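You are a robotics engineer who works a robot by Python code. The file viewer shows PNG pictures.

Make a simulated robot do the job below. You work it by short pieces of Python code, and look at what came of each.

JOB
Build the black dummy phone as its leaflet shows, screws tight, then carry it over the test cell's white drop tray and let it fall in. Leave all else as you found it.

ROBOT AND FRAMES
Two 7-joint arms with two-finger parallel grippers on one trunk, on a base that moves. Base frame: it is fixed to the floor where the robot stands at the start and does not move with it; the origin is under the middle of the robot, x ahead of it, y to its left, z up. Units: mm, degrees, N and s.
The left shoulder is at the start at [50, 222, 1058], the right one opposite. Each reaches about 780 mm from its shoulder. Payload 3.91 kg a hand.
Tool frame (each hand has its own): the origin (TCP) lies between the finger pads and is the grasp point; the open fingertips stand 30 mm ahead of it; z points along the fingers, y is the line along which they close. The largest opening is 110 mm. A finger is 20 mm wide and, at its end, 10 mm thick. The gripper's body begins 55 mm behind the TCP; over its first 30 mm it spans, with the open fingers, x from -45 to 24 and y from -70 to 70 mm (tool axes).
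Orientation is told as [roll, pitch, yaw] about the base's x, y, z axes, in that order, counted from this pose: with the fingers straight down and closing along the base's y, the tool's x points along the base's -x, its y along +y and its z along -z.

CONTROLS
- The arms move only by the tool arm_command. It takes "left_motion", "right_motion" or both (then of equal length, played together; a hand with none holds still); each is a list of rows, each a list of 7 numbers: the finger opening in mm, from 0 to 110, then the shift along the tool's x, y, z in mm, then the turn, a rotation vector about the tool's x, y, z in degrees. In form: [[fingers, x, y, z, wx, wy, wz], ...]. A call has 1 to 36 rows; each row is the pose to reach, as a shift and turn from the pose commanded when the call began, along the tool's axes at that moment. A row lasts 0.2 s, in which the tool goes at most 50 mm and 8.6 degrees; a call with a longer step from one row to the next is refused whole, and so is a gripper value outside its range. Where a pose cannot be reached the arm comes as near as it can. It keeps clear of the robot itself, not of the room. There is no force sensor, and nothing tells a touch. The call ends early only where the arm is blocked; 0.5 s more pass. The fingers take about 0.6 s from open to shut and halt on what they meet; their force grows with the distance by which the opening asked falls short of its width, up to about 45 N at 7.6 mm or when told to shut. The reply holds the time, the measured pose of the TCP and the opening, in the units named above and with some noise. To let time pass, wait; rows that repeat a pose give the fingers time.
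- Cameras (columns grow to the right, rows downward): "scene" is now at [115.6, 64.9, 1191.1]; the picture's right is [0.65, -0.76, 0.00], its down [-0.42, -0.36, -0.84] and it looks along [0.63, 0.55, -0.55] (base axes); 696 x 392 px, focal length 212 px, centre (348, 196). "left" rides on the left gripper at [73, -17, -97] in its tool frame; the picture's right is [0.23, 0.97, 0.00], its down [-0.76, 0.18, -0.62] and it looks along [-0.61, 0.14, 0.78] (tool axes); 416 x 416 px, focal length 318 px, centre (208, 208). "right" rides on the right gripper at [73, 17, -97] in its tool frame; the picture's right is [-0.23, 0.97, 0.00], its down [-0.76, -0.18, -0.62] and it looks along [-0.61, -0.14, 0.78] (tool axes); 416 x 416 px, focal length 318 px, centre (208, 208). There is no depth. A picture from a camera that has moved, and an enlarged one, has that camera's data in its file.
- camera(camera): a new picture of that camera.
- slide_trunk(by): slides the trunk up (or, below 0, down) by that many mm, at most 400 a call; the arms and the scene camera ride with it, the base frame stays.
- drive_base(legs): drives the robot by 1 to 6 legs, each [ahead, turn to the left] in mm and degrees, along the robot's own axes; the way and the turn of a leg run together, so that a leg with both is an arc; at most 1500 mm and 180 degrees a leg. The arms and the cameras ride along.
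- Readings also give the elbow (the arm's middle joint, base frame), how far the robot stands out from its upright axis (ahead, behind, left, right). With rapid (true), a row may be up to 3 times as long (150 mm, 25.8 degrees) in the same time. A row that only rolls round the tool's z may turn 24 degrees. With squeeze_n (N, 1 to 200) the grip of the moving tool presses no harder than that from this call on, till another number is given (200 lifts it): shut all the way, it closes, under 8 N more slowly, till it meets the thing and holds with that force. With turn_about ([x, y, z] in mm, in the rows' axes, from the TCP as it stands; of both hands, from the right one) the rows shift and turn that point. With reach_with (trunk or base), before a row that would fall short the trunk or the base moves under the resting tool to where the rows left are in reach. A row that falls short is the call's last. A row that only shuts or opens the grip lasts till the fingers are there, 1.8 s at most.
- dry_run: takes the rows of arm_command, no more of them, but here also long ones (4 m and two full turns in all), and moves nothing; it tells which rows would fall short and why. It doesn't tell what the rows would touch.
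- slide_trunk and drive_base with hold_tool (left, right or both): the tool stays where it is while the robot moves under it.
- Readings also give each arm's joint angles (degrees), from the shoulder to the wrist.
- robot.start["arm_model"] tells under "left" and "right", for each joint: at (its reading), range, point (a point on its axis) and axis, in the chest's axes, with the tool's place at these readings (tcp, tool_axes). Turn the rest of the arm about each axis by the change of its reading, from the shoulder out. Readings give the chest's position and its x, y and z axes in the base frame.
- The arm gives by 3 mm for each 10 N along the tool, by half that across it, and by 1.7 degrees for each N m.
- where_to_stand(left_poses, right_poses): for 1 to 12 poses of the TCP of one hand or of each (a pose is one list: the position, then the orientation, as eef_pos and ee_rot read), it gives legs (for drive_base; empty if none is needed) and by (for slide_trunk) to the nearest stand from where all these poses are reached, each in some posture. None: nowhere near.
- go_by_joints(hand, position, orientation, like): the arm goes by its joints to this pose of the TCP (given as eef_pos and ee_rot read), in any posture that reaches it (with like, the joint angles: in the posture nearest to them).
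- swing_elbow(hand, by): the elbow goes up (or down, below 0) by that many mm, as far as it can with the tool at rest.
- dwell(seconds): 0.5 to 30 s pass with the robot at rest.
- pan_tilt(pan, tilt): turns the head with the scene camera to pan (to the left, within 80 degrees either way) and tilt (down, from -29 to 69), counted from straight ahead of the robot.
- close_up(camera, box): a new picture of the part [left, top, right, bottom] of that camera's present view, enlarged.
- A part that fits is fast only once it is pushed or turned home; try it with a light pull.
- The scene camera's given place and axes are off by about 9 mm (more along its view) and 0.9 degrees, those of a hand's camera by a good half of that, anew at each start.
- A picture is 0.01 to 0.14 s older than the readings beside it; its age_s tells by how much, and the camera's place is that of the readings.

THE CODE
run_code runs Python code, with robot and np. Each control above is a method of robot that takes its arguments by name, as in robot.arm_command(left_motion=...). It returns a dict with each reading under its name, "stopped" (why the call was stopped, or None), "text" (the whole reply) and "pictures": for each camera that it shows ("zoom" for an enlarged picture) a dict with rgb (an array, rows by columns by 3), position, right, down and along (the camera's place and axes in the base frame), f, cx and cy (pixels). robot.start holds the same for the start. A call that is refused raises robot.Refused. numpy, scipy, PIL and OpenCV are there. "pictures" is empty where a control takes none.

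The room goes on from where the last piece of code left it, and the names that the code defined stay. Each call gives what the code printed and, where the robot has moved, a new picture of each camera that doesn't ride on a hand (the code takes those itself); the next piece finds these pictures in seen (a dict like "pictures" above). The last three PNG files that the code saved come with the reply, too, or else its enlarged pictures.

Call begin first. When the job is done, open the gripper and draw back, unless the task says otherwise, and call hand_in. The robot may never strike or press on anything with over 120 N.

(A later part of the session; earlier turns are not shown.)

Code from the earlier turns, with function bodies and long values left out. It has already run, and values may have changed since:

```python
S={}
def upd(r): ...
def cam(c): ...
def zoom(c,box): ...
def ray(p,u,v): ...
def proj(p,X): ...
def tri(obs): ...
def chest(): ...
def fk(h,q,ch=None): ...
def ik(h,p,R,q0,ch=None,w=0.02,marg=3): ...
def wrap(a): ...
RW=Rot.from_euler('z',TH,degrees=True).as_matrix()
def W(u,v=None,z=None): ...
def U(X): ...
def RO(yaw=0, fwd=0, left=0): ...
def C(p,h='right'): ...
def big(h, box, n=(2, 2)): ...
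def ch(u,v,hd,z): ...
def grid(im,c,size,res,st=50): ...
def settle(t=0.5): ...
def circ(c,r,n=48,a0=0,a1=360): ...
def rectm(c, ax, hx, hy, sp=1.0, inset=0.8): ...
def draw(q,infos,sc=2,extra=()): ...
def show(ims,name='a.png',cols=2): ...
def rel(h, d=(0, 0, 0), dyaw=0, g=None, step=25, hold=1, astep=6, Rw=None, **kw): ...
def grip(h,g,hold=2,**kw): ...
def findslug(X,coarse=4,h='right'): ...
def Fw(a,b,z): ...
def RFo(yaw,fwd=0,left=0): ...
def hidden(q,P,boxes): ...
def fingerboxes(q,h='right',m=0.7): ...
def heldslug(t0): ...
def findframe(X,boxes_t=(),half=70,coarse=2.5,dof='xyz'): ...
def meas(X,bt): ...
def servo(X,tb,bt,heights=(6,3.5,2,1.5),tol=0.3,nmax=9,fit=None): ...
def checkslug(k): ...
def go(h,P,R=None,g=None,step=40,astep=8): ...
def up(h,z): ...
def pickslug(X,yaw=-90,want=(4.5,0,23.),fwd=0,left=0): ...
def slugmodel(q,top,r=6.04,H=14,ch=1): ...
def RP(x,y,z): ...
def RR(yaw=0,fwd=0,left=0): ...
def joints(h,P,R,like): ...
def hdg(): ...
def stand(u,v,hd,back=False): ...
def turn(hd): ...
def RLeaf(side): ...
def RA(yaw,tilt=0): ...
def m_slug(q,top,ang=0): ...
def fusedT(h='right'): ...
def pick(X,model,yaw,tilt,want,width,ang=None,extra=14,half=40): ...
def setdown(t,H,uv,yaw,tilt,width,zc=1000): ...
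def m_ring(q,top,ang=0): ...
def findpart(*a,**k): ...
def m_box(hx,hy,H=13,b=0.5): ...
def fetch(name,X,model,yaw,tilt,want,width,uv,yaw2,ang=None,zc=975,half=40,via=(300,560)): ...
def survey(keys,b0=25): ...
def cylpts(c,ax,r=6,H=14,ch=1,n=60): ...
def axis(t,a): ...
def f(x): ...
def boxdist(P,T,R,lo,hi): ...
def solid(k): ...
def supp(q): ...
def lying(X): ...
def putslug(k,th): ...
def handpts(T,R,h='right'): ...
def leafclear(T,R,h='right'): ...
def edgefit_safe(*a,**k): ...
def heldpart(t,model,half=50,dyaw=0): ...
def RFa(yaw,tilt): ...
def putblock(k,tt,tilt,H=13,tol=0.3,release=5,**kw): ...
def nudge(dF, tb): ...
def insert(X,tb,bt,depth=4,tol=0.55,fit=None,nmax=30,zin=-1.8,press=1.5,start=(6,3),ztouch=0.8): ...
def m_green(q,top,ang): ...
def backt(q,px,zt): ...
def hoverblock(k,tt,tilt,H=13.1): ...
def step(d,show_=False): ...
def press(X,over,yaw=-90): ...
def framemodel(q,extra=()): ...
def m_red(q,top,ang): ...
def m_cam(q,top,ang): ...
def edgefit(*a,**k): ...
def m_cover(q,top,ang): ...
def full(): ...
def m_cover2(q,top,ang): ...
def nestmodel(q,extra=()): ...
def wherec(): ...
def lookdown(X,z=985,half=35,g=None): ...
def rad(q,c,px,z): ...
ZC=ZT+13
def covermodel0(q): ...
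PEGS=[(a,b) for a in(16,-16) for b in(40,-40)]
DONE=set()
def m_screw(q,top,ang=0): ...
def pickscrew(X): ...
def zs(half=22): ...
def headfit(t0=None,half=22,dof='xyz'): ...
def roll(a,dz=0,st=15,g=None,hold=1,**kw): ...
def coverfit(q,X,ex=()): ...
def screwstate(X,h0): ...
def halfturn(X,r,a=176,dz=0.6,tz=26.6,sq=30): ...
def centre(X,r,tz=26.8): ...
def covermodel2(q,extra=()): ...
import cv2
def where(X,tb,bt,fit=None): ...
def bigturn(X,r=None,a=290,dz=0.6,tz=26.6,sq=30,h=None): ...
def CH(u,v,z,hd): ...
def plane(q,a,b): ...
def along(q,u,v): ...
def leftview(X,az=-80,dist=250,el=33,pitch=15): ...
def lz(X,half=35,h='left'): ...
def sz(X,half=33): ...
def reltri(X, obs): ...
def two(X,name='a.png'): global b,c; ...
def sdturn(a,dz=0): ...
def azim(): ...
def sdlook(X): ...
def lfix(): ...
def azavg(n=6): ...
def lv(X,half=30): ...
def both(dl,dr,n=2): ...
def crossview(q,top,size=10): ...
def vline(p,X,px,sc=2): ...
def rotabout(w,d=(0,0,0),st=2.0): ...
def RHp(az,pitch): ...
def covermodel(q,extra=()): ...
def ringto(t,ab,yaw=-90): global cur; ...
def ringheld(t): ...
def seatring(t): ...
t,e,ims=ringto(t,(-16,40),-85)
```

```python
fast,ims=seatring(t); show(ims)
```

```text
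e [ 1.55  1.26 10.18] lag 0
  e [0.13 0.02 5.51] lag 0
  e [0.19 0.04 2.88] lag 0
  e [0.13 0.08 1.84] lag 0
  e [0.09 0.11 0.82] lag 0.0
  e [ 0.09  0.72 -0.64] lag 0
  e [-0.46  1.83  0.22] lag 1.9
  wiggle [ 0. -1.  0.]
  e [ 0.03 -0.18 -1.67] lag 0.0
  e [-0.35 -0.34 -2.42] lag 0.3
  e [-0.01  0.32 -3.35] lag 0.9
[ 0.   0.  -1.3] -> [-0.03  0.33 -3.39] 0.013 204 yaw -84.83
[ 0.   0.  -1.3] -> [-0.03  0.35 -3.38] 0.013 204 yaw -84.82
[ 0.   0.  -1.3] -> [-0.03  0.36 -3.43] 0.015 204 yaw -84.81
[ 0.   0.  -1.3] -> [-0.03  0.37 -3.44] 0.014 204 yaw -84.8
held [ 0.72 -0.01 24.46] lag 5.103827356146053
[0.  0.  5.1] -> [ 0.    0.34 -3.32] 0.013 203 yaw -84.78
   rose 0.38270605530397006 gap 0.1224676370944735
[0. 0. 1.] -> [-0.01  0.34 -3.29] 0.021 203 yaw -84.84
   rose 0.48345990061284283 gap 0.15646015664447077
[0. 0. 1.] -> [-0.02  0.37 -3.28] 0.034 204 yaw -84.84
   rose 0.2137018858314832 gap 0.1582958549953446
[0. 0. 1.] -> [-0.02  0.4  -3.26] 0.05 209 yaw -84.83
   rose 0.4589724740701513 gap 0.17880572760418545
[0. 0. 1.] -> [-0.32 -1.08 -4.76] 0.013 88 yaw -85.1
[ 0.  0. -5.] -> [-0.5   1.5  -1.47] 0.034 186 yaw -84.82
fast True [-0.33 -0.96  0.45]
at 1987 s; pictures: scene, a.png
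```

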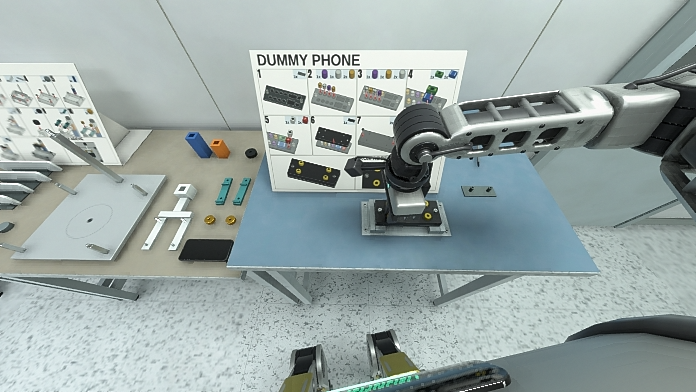

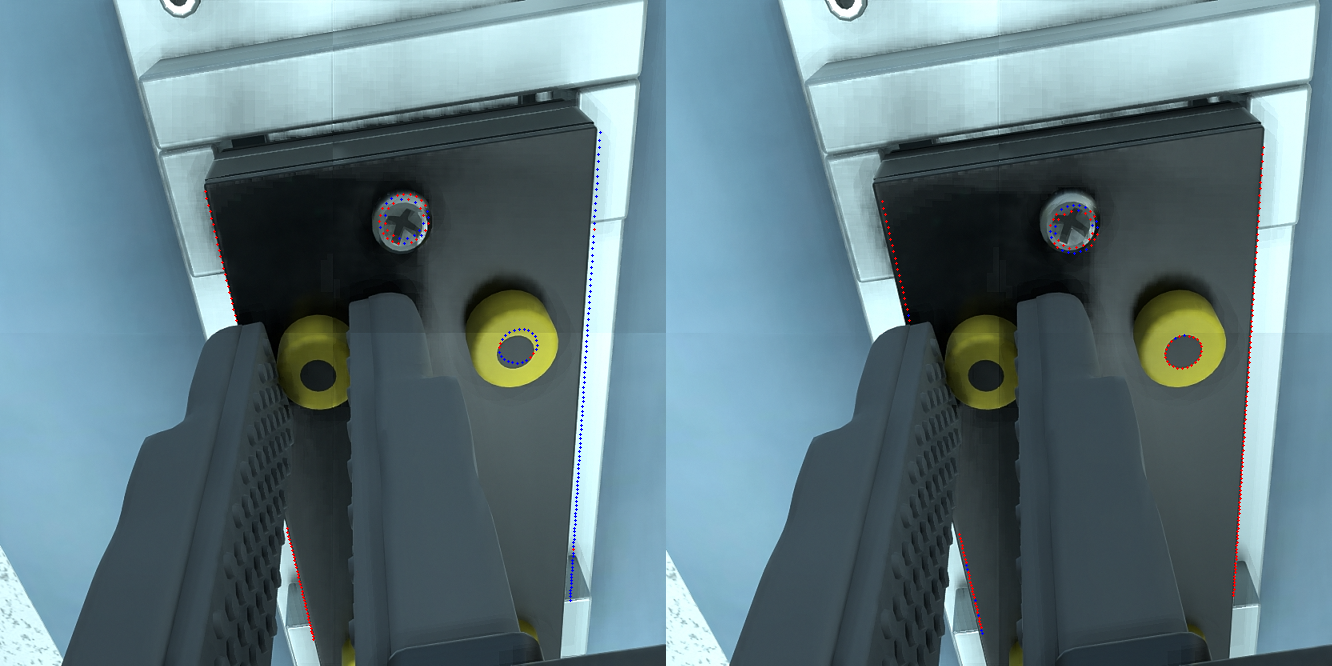

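```python
grip('right',21,2); rel('right',[0,0,15],step=5); DONE.add((-16,40)); up('right',975)
q=lookdown(Fw(0,0,ZC),z=1010,half=35,g=90); qq=C(big('right',[30,30,386,386],(2,2))); x,I=coverfit(qq,Fw(0,0,ZC)); print(x,I['rms'],I['n'],I['of'])
Rv=RHp(65,25); Xv=Fw(0,0,ZC); dv=RW@np.array([np.cos(np.radians(65))*np.cos(np.radians(38)),np.sin(np.radians(65))*np.cos(np.radians(38)),-np.sin(np.radians(38))])
upd(robot.pan_tilt(pan=-20,tilt=50))
p0=cam('scene'); u_,v_=proj(p0,Fw(0,0,890))
show([draw(qq,[I],1)],cols=1)
```

```text
[-2.   -1.57 -0.33  0.01] 0.046 519 533
at 1993 s; pictures: scene, a.png
```

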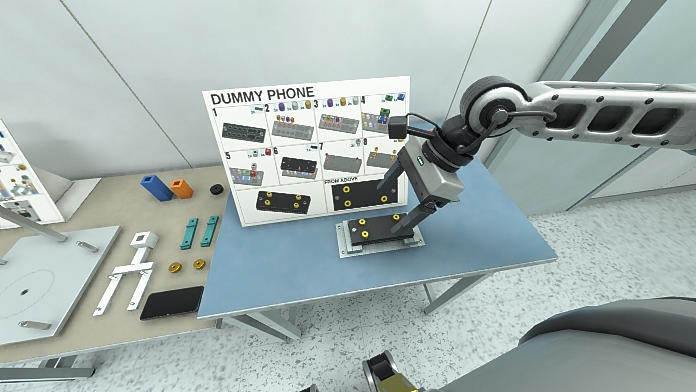

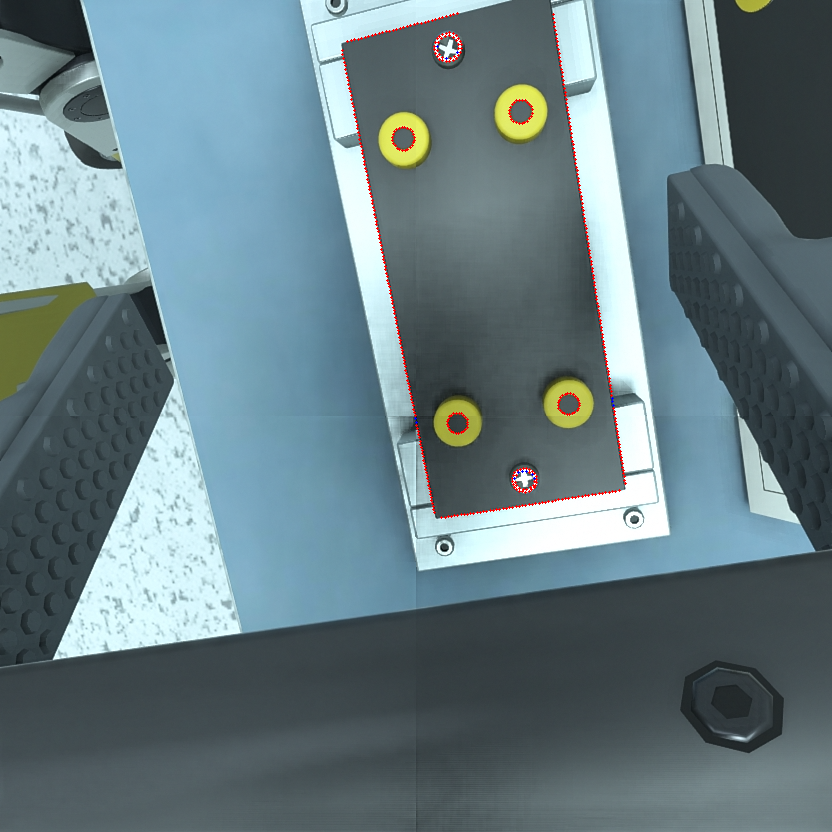

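```python
go('right',Fw(0,60,965),RFo(-90),g=90); q=C(big('right',[40,0,376,336],(2,2))); x,I=coverfit(q,Fw(0,0,ZC)); print(x,I['rms'],I['n'],I['of'])
def ringh(q,x):
    for ab in PEGS:
        top=Fw(ab[0],ab[1],ZC+8)+x[:3]; a=proj(q,top)
        if not(20<a[0]<812 and 20<a[1]<812): continue
        P,N=circ(top,2.97,24); k=~hidden(q,P,fingerboxes(q))
        if k.sum()<12: continue
        y,I2=edgefit(q,P[k],N[k],np.ones(k.sum()),dof='xy',coarse=1.2); d=top+y[:3]-q['position']; s=((top-q['position'])[:2]@d[:2])/(d[:2]@d[:2]); print(ab,'height',round(8+(q['position']+s*d-top)[2],2),I2['rms'])
ringh(q,x); im=draw(q,[I],1)
up('right',1080); go('right',RP(330,-330,1200),RR(-90),g=80); print(S['right_joint angles'],S['stands out'])
upd(robot.drive_base(legs=[[-350,0]])); print(S['robot x, y, heading'],U(S['chest position']))
show([im],cols=1)
```

```text
[-0.4   0.04 -1.52  0.02] 0.029 293 329
(16, 40) height 8.04 0.036
(-16, 40) height 8.15 0.04
[109.2, 74.5, -76.8, 115.7, -70.1, 115.6, -43.4] [388.0, 293.0, 561.0, 568.0]
[-223.0, 202.9, 29.9] [-601.59  455.11 1220.5 ]
at 2002 s; pictures: scene, a.png
```

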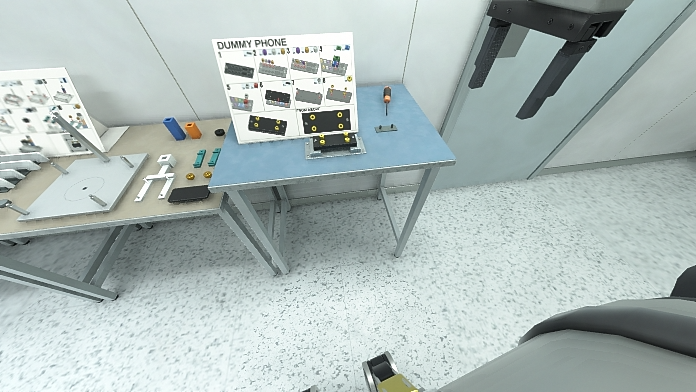

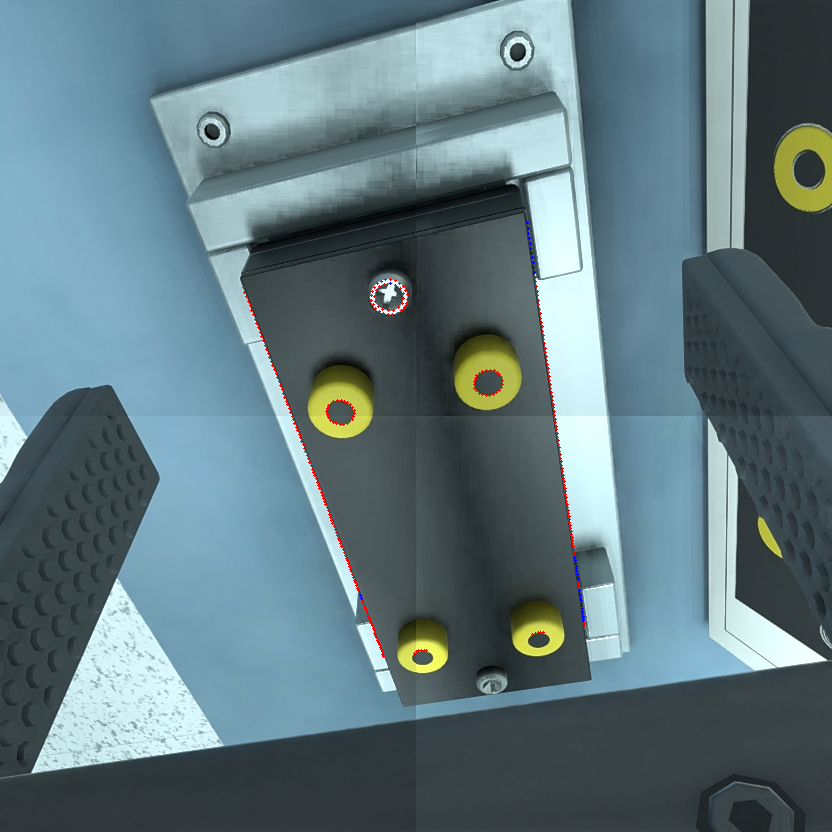

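```python
upd(robot.drive_base(legs=[[0,-100]])); print(S['robot x, y, heading'],hdg())
V=[]
for pan in (0,-60):
    upd(robot.pan_tilt(pan=pan,tilt=18)); V.append(cam('scene'))
show([cv2.resize(v['rgb'],None,fx=2,fy=2,interpolation=cv2.INTER_CUBIC) for v in V],cols=1)
```

```text
[-222.6, 199.7, -70.1] -89.19794453860283
at 2010 s; pictures: scene, a.png
```

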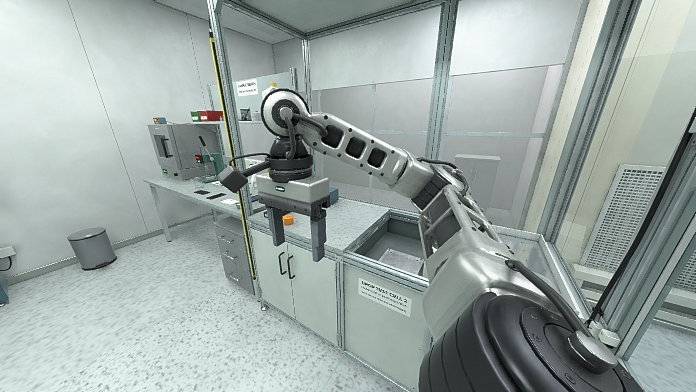

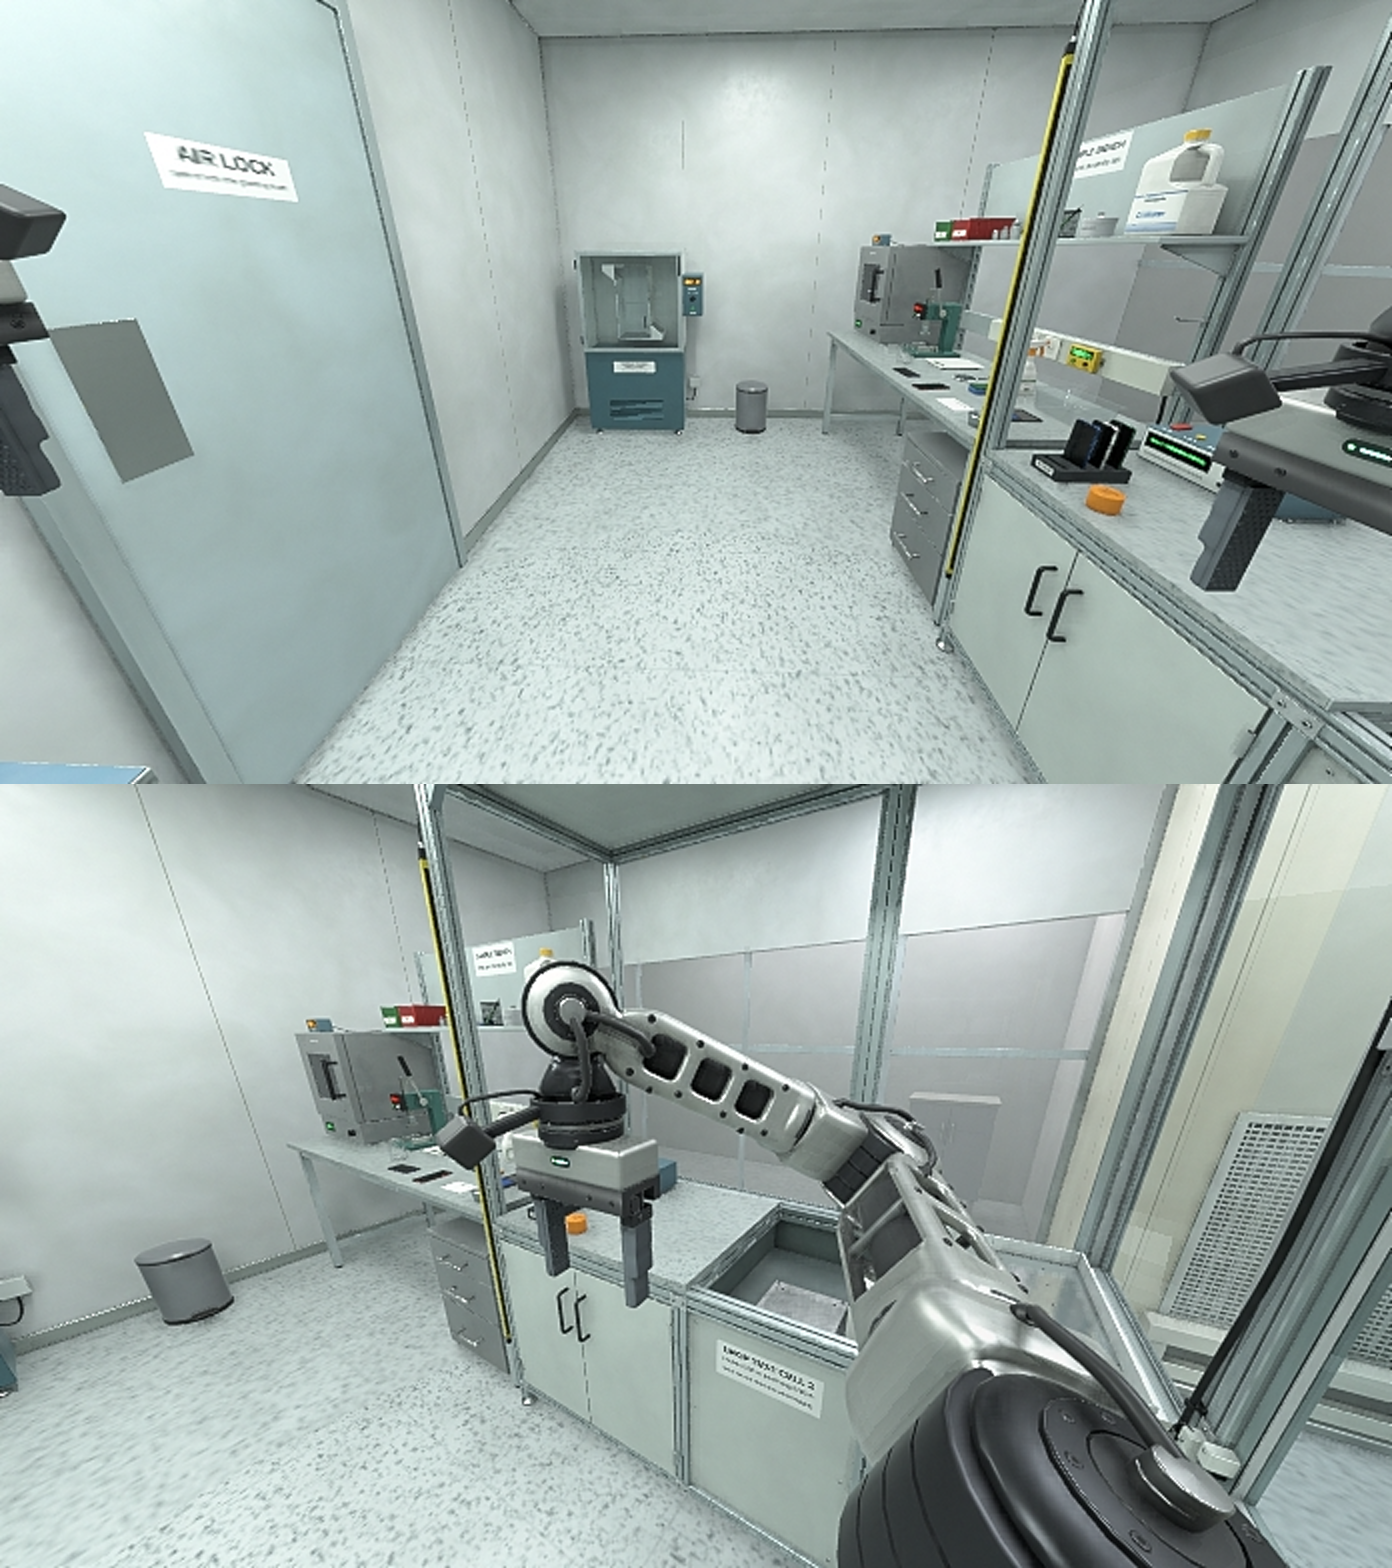

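```python
upd(robot.drive_base(legs=[[0,-90]])); print(S['robot x, y, heading'],hdg())
V=[]
for pan,tilt in ((0,30),(0,0)):
    upd(robot.pan_tilt(pan=pan,tilt=tilt)); V.append(cam('scene'))
upd(robot.pan_tilt(pan=0,tilt=30)); v0=big('scene',[0,0,696,392],(2,2)) if False else None
show([cv2.resize(v['rgb'],None,fx=2,fy=2,interpolation=cv2.INTER_CUBIC) for v in V],cols=1)
```

```text
STOPPED stopped in leg 1: the robot was blocked; the commanded pose is now the measured one
[-222.9, 200.0, -112.3] -131.38655604412673
at 2023 s; pictures: scene, a.png
```

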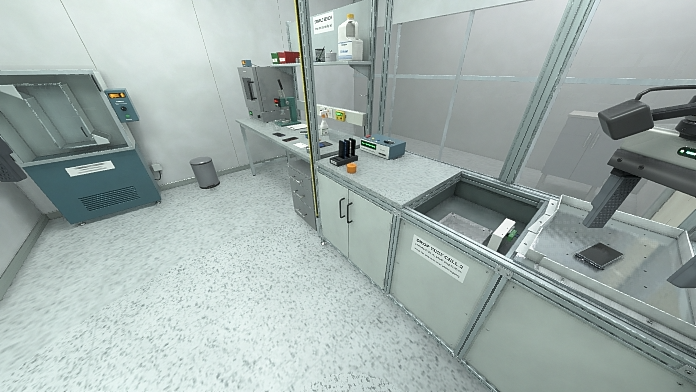

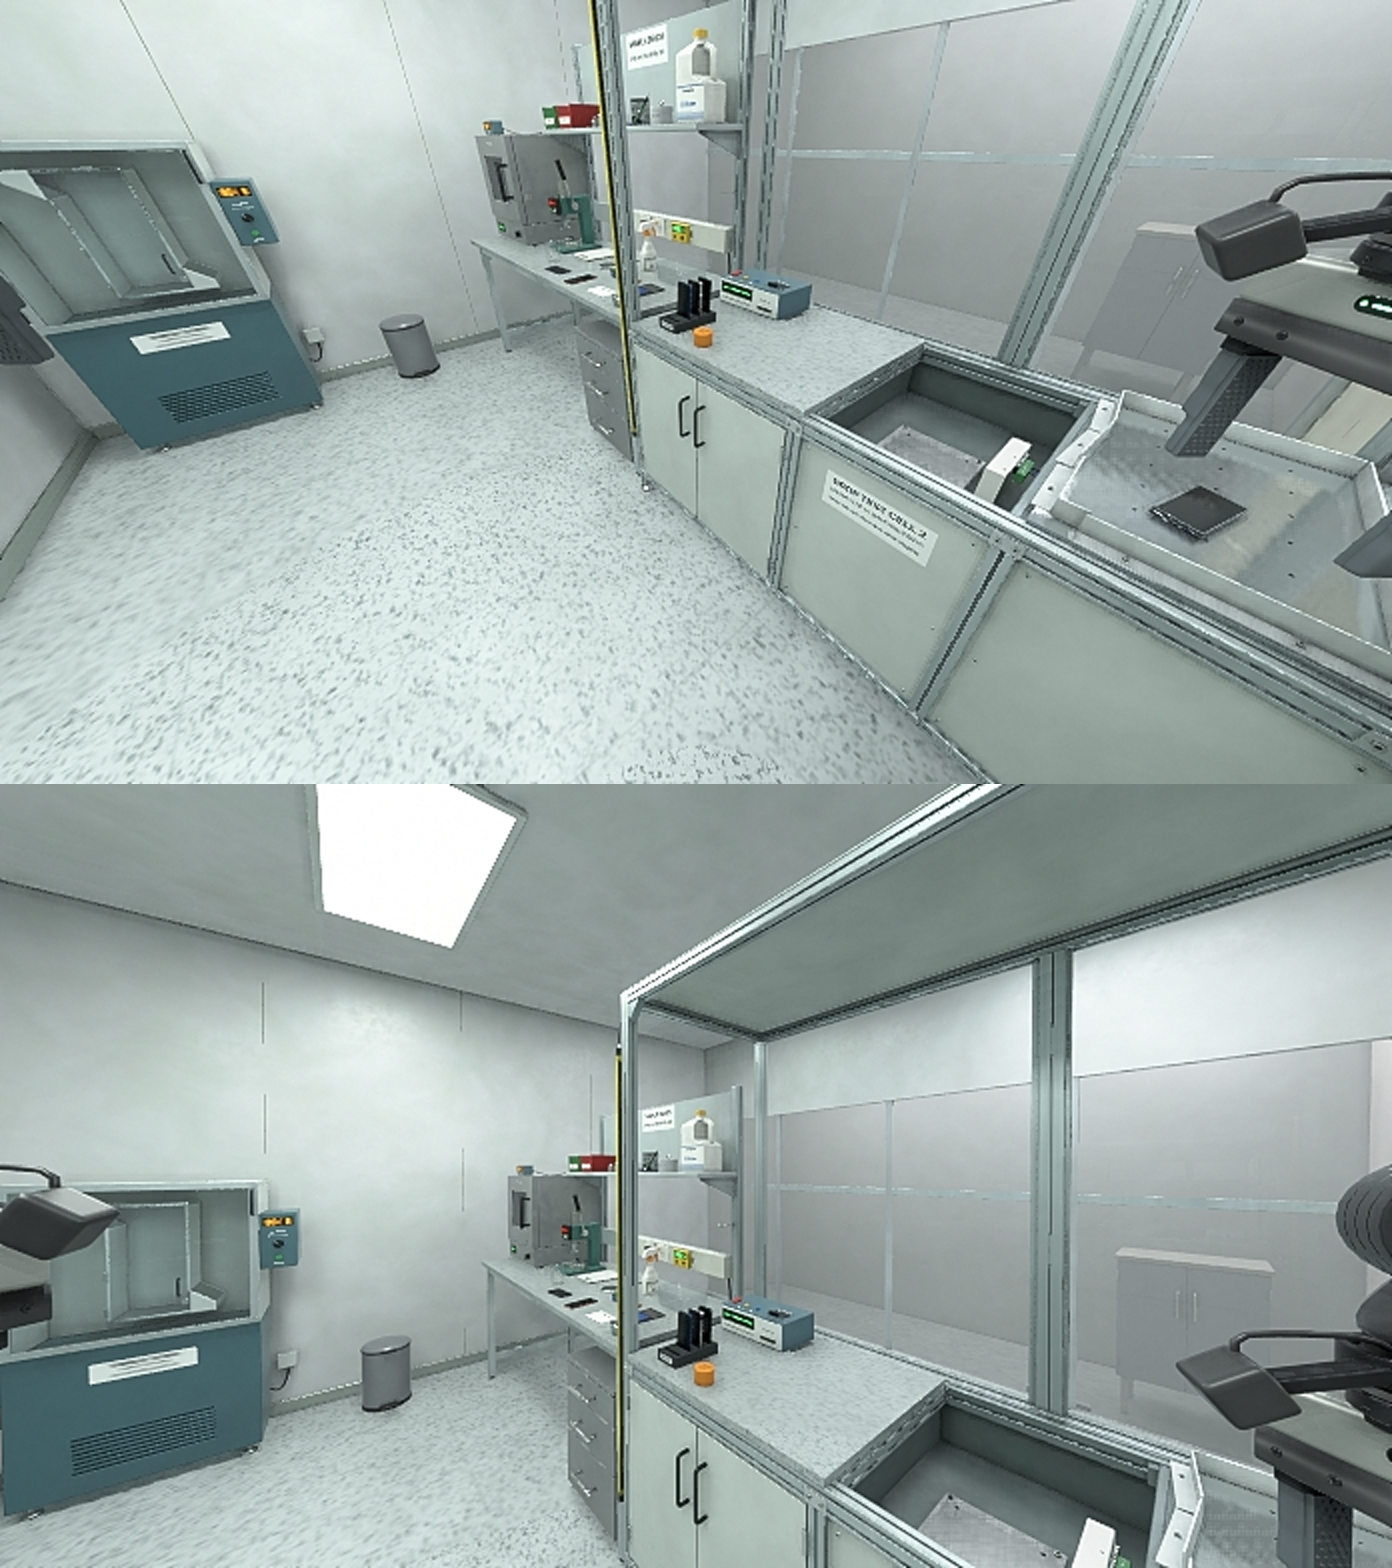

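```python
print(U(S['chest position']),'R elbow',U(S['right_elbow']),'L elbow',U(S['left_elbow']),'R',U(S['right_eef_pos']),'L',U(S['left_eef_pos']),S['stands out'],S['right_joint angles'],S['left_joint angles'])
V=[]
for pan,tilt in ((-80,10),(-80,45),(80,30)):
    upd(robot.pan_tilt(pan=pan,tilt=tilt)); V.append(cam('scene'))
show([cv2.resize(v['rgb'],None,fx=2,fy=2,interpolation=cv2.INTER_CUBIC) for v in V[:2]],cols=1)
```

```text
[-601.75  454.64 1220.6 ] R elbow [-1072.77   682.31  1259.7 ] L elbow [-298.48   51.12 1333.6 ] R [-1069.53   422.01  1198.4 ] L [-533.76  -45.86 1275.4 ] [388.0, 293.0, 561.0, 568.0] [109.1, 74.4, -76.6, 115.8, -70.0, 115.6, -43.2] [162.1, 68.5, -128.9, 100.4, -61.2, 115.3, -59.7]
at 2029 s; pictures: scene, a.png
```

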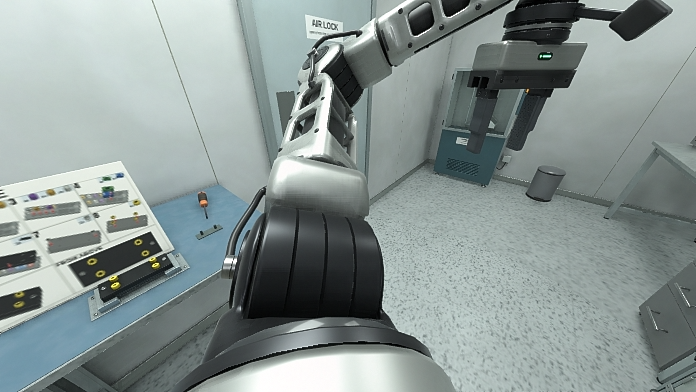

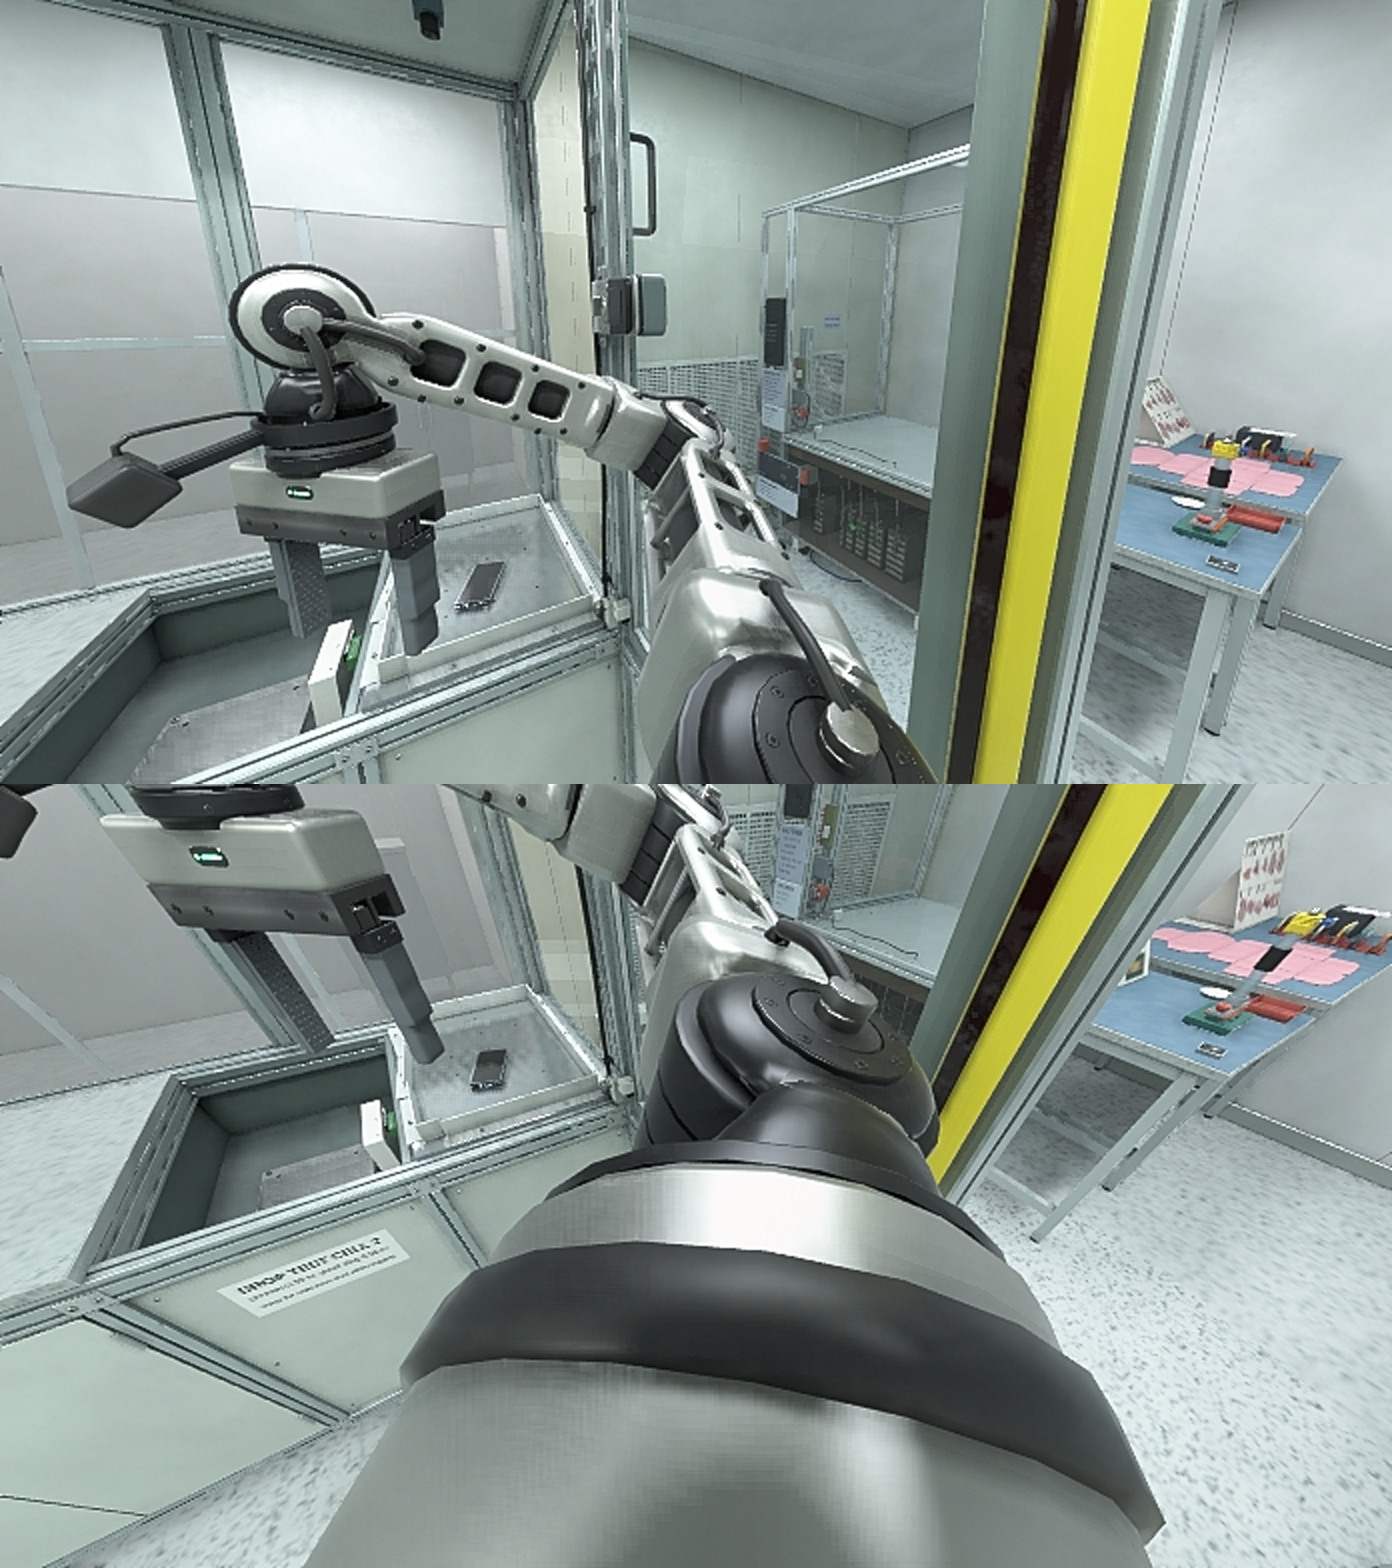

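```python
Vb=V
upd(robot.drive_base(legs=[[0,35]])); print(S['robot x, y, heading'],hdg())
# pull the right elbow in
print(U(S['right_elbow']))
upd(robot.drive_base(legs=[[250,0]])); print(U(S['chest position']),hdg(),U(S['right_elbow']))
V=[]
for pan,tilt in ((-80,15),):
    upd(robot.pan_tilt(pan=pan,tilt=tilt)); V.append(cam('scene'))
show([cv2.resize(v['rgb'],None,fx=2,fy=2,interpolation=cv2.INTER_CUBIC) for v in V],cols=1)
```

```text
[-217.6, 200.8, -76.8] -96.33802205237251
[-1117.14   368.33  1257.3 ]
[-629.89  199.71 1220.8 ] -96.14477577143496 [-1147.03   115.08  1257.5 ]
at 2036 s; pictures: scene, a.png
```

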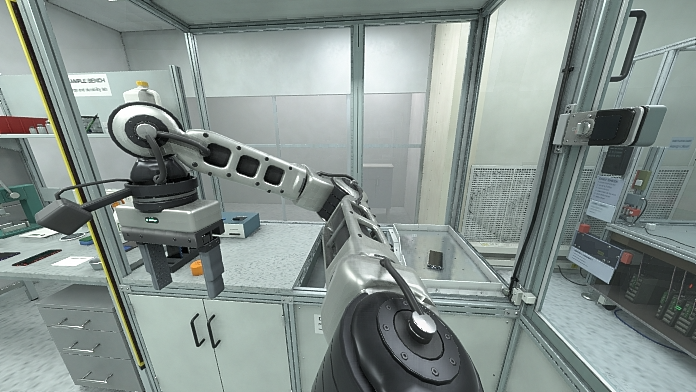

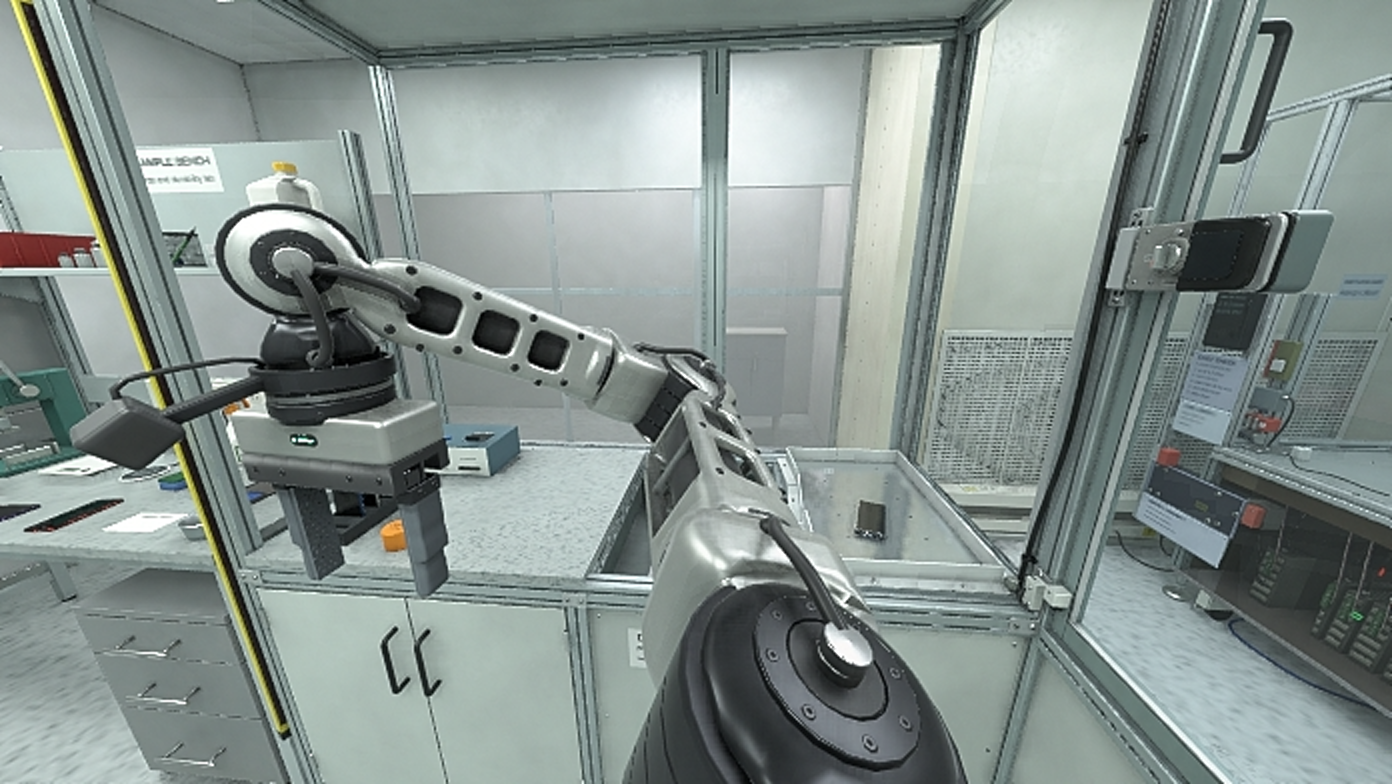

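```python
A_,B_=Vb[0],V[0]
for nm,a,b_ in [('hinge',(617,612),(1045,595)),('phone',(480,586),(870,521)),('tray back right',(541,495),(897,451)),('tray front right',(598,597),(1015,572)),('lock',(650,305),(1310,250)),('handle top',(648,138),(1283,25))]:
    P_,e_=tri([(A_,a[0]/2,a[1]/2),(B_,b_[0]/2,b_[1]/2)]); print(nm,U(P_),e_)
for nm,a in [('curtain',(1060,400)),('curtain',(1000,750))]:
    o,d=ray(A_,a[0]/2,a[1]/2); print(nm,U(o),RW.T@d)
print(robot.start['left_joint angles'],robot.start['right_joint angles'],robot.start['left_eef_pos'],robot.start['left_ee_rot'],robot.start['stands out'],robot.start['chest position'])
for nm,a in [('left post foot',(283,735)),]:
    o,d=ray(B_,a[0]/2,a[1]/2); print(nm,U(o),RW.T@d)
```

```text
hinge [-1409.7    724.45   846.11] [1.22, 1.22]
phone [-1678.99   512.18   817.45] [0.86, 0.86]
tray back right [-2068.16   720.42   838.01] [4.35, 4.35]
tray front right [-1461.77   705.31   852.31] [0.91, 0.91]
lock [-1203.75   707.93  1410.85] [1.63, 1.63]
handle top [-1362.76   785.09  1665.82] [0.97, 0.97]
curtain [-718.28  478.6  1395.5 ] [-0.3   0.94 -0.15]
curtain [-718.28  478.6  1395.5 ] [-0.23  0.7  -0.67]
[10.5, 113.1, 21.7, 128.4, -51.5, 99.0, -136.1] [117.9, 8.3, -76.2, 102.3, -58.7, 99.8, -79.8] [258.8, 308.7, 1050.1] [0.0, -0.1, -0.1] [376.0, 293.0, 566.0, 301.0] [0.4, -0.2, 1058.1]
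left post foot [-739.35  153.39 1386.5 ] [-0.43 -0.63 -0.64]
at 2036 s; pictures: none, as the robot has not moved
```

```python
c_,Rc=chest()
for q0 in ([118,8,-76,102,-59,100,-80],[110,15,-90,110,-70,100,-40],[100,10,-90,105,-80,95,-10]):
    for h in ('left','right'):
        T,R,pts=fk(h,np.array(q0,float)); print(h,q0,np.round(Rc.T@(T-c_)),np.round(Rc.T@R[:,2],2),np.round(Rc.T@R[:,0],2),'elbow',np.round(Rc.T@(pts[3]-c_)))
for h,sg in (('left',1),('right',-1)):
    for P_ in ((330,230,1130),(380,230,1130),(350,120,1130)):
        q_,e_=ik(h,RP(P_[0],sg*P_[1],P_[2]),RR(sg*90),np.array([118,8,-90,105,-70,100,-10.])); T,R,pts=fk(h,q_); print(h,P_,np.round(q_),round(e_,1),np.round(Rc.T@(pts[3]-c_)))
```

```text
left [118, 8, -76, 102, -59, 100, -80] [278. -36.  14.] [ 0.01 -0.   -1.  ] [-1.    0.   -0.01] elbow [310. 244. 144.]
right [118, 8, -76, 102, -59, 100, -80] [278.  36.  14.] [ 0.01  0.   -1.  ] [-1.   -0.   -0.01] elbow [ 310. -244.  144.]
left [110, 15, -90, 110, -70, 100, -40] [323.  30. -88.] [ 0.02  0.2  -0.98] [-0.7  -0.69 -0.15] elbow [325. 280. 100.]
right [110, 15, -90, 110, -70, 100, -40] [323. -30. -88.] [ 0.02 -0.2  -0.98] [-0.7   0.69 -0.15] elbow [ 325. -280.  100.]
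left [100, 10, -90, 105, -80, 95, -10] [ 338.  -15. -138.] [ 0.01  0.1  -0.99] [-0.26 -0.96 -0.1 ] elbow [342. 254.  52.]
right [100, 10, -90, 105, -80, 95, -10] [ 338.   15. -138.] [ 0.01 -0.1  -0.99] [-0.26  0.96 -0.1 ] elbow [ 342. -254.   51.]
left (330, 230, 1130) [112.  63. -93. 127. -72.  97. -25.] 0.0 [190. 479.  57.]
left (380, 230, 1130) [111.  58. -95. 116. -74.  97. -31.] 0.0 [215. 463.  61.]
left (350, 120, 1130) [110.  40. -92. 119. -71.  92. -11.] 0.0 [276. 399.  83.]
right (330, 230, 1130) [113.  63. -93. 127. -72.  97. -25.] 0.0 [ 190. -479.   57.]
right (380, 230, 1130) [111.  58. -95. 116. -74.  97. -31.] 0.0 [ 215. -464.   61.]
right (350, 120, 1130) [110.  40. -92. 119. -71.  92. -11.] 0.0 [ 276. -399.   83.]
at 2036 s; pictures: none, as the robot has not moved
```

```python
def RHr(az,pitch): return chest()[1]@RW.T@RHp(az,pitch)
for h,sg in (('left',1),('right',-1)):
    for P_,az,pt in (((430,200,1080),-10,25),((400,170,1080),-30,30),((420,230,1020),0,45)):
        R=RHr(sg*az,pt)
        for q0 in ([15,10,0,135,0,-60,0],[15,10,0,135,0,60,0],[15,10,0,135,90,60,-90],[15,10,0,135,-90,60,0],[15,10,0,135,-150,60,-60]):
            q_,e_=ik(h,RP(P_[0],sg*P_[1],P_[2]),R,np.array(q0,float)); T,R_,pts=fk(h,q_)
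            if e_<1: print(h,P_,np.round(q_),np.round(Rc.T@(pts[3]-c_)),np.round(Rc.T@(pts[5]-c_)))
```

```text
left (420, 230, 1020) [  29.   59.  -40.  139.   28.  -83. -120.] [ 143.  471. -135.] [286. 230. -67.]
left (420, 230, 1020) [  12.   39.  -17.  139. -160.   93.   38.] [ 119.  404. -226.] [286. 230. -66.]
left (420, 230, 1020) [  11.   36.  -15.  139. -161.   94.   35.] [ 117.  391. -236.] [286. 230. -66.]
left (420, 230, 1020) [  11.   36.  -15.  139. -161.   94.   35.] [ 117.  391. -237.] [286. 230. -66.]
right (420, 230, 1020) [  29.   59.  -40.  139.   28.  -83. -120.] [ 143. -471. -135.] [ 286. -230.  -66.]
right (420, 230, 1020) [  12.   39.  -17.  139. -160.   93.   38.] [ 119. -404. -226.] [ 286. -230.  -66.]
right (420, 230, 1020) [  11.   36.  -15.  139. -161.   94.   35.] [ 117. -391. -236.] [ 286. -230.  -66.]
right (420, 230, 1020) [  11.   36.  -15.  139. -161.   94.   35.] [ 117. -391. -236.] [ 286. -230.  -66.]
at 2036 s; pictures: none, as the robot has not moved
```

```python
go('right',RP(400,-200,1130),RR(-90)); go('right',RP(380,-40,1060),RR(-90)); print(S['right_joint angles'],S['stands out'],np.round(chest()[1].T@(np.array(S['right_elbow'])-chest()[0])))
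upd(robot.drive_base(legs=[[60,0],[0,float(wrap(180-hdg()))]])); print(U(S['chest position']),hdg(),U(S['right_elbow']),S['stands out'])
upd(robot.pan_tilt(pan=0,tilt=28)); v=cam('scene')
show([cv2.resize(v['rgb'],None,fx=2,fy=2,interpolation=cv2.INTER_CUBIC)],cols=1)
```

```text
[91.5, 24.0, -87.1, 108.3, -87.6, 93.0, -5.4] [434.0, 293.0, 563.0, 379.0] [ 330. -330.    7.]
[-635.71  143.47 1228.8 ] -180.3885184122611 [-964.8   470.84 1238.8 ] [433.0, 293.0, 563.0, 380.0]
at 2047 s; pictures: scene, a.png
```

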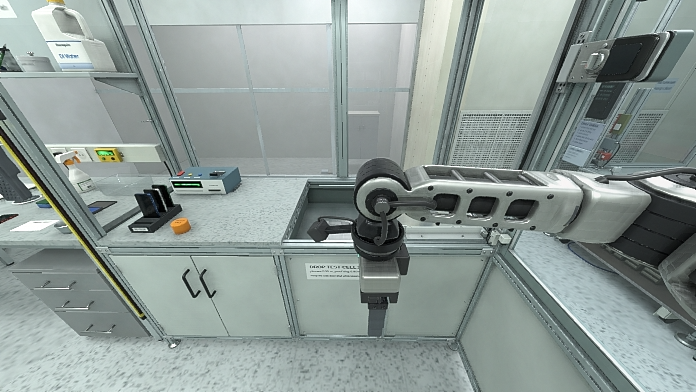

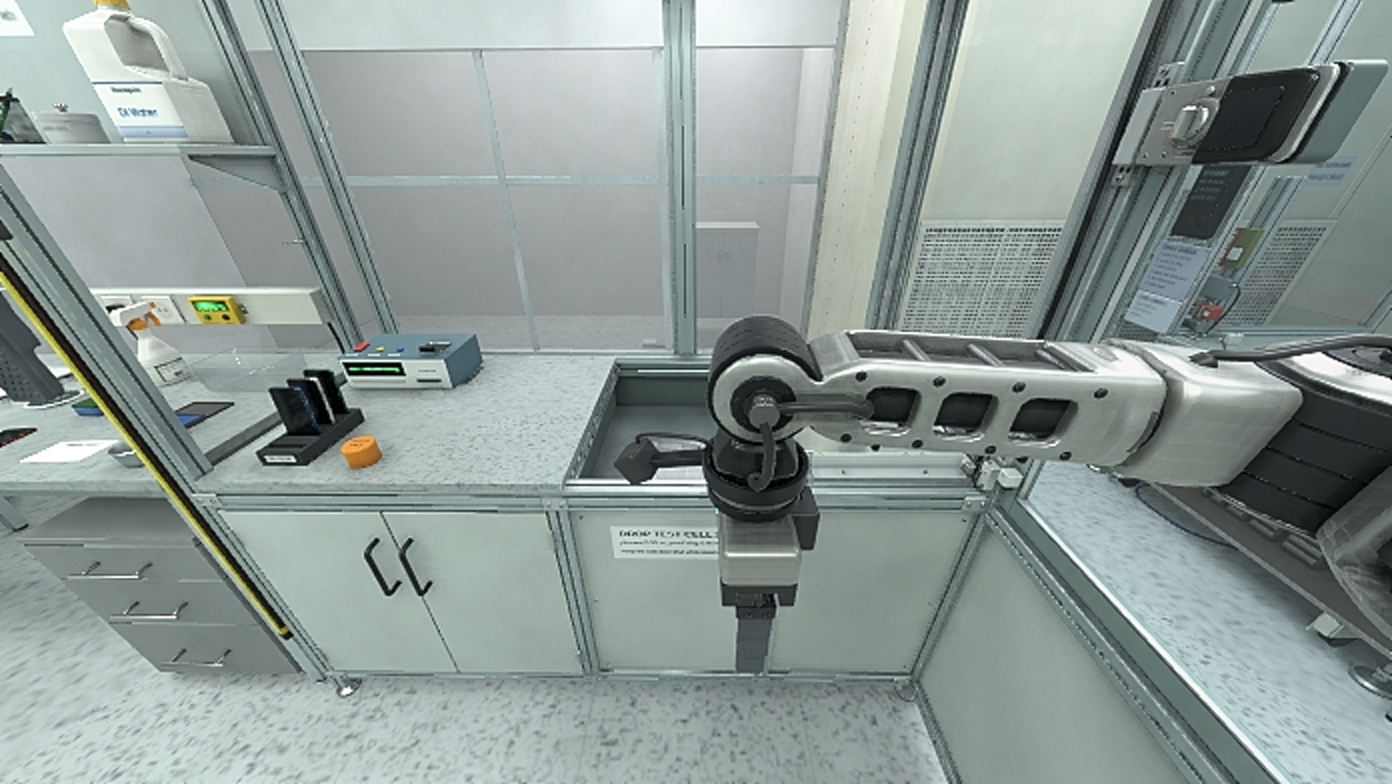

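```python
go('right',RP(380,-170,880),RR(-90)); print(U(S['right_elbow']),S['stands out'])
v=cam('scene'); z1_=zoom('scene',[295,250,385,300]); z2_=zoom('scene',[330,160,520,267])
show([cv2.resize(x['rgb'],None,fx=2,fy=2,interpolation=cv2.INTER_CUBIC) for x in (z1_,z2_)],cols=1)
```

```text
[-895.06  561.06 1161.5 ] [437.0, 293.0, 563.0, 483.0]
at 2049 s; pictures: scene, a.png
```

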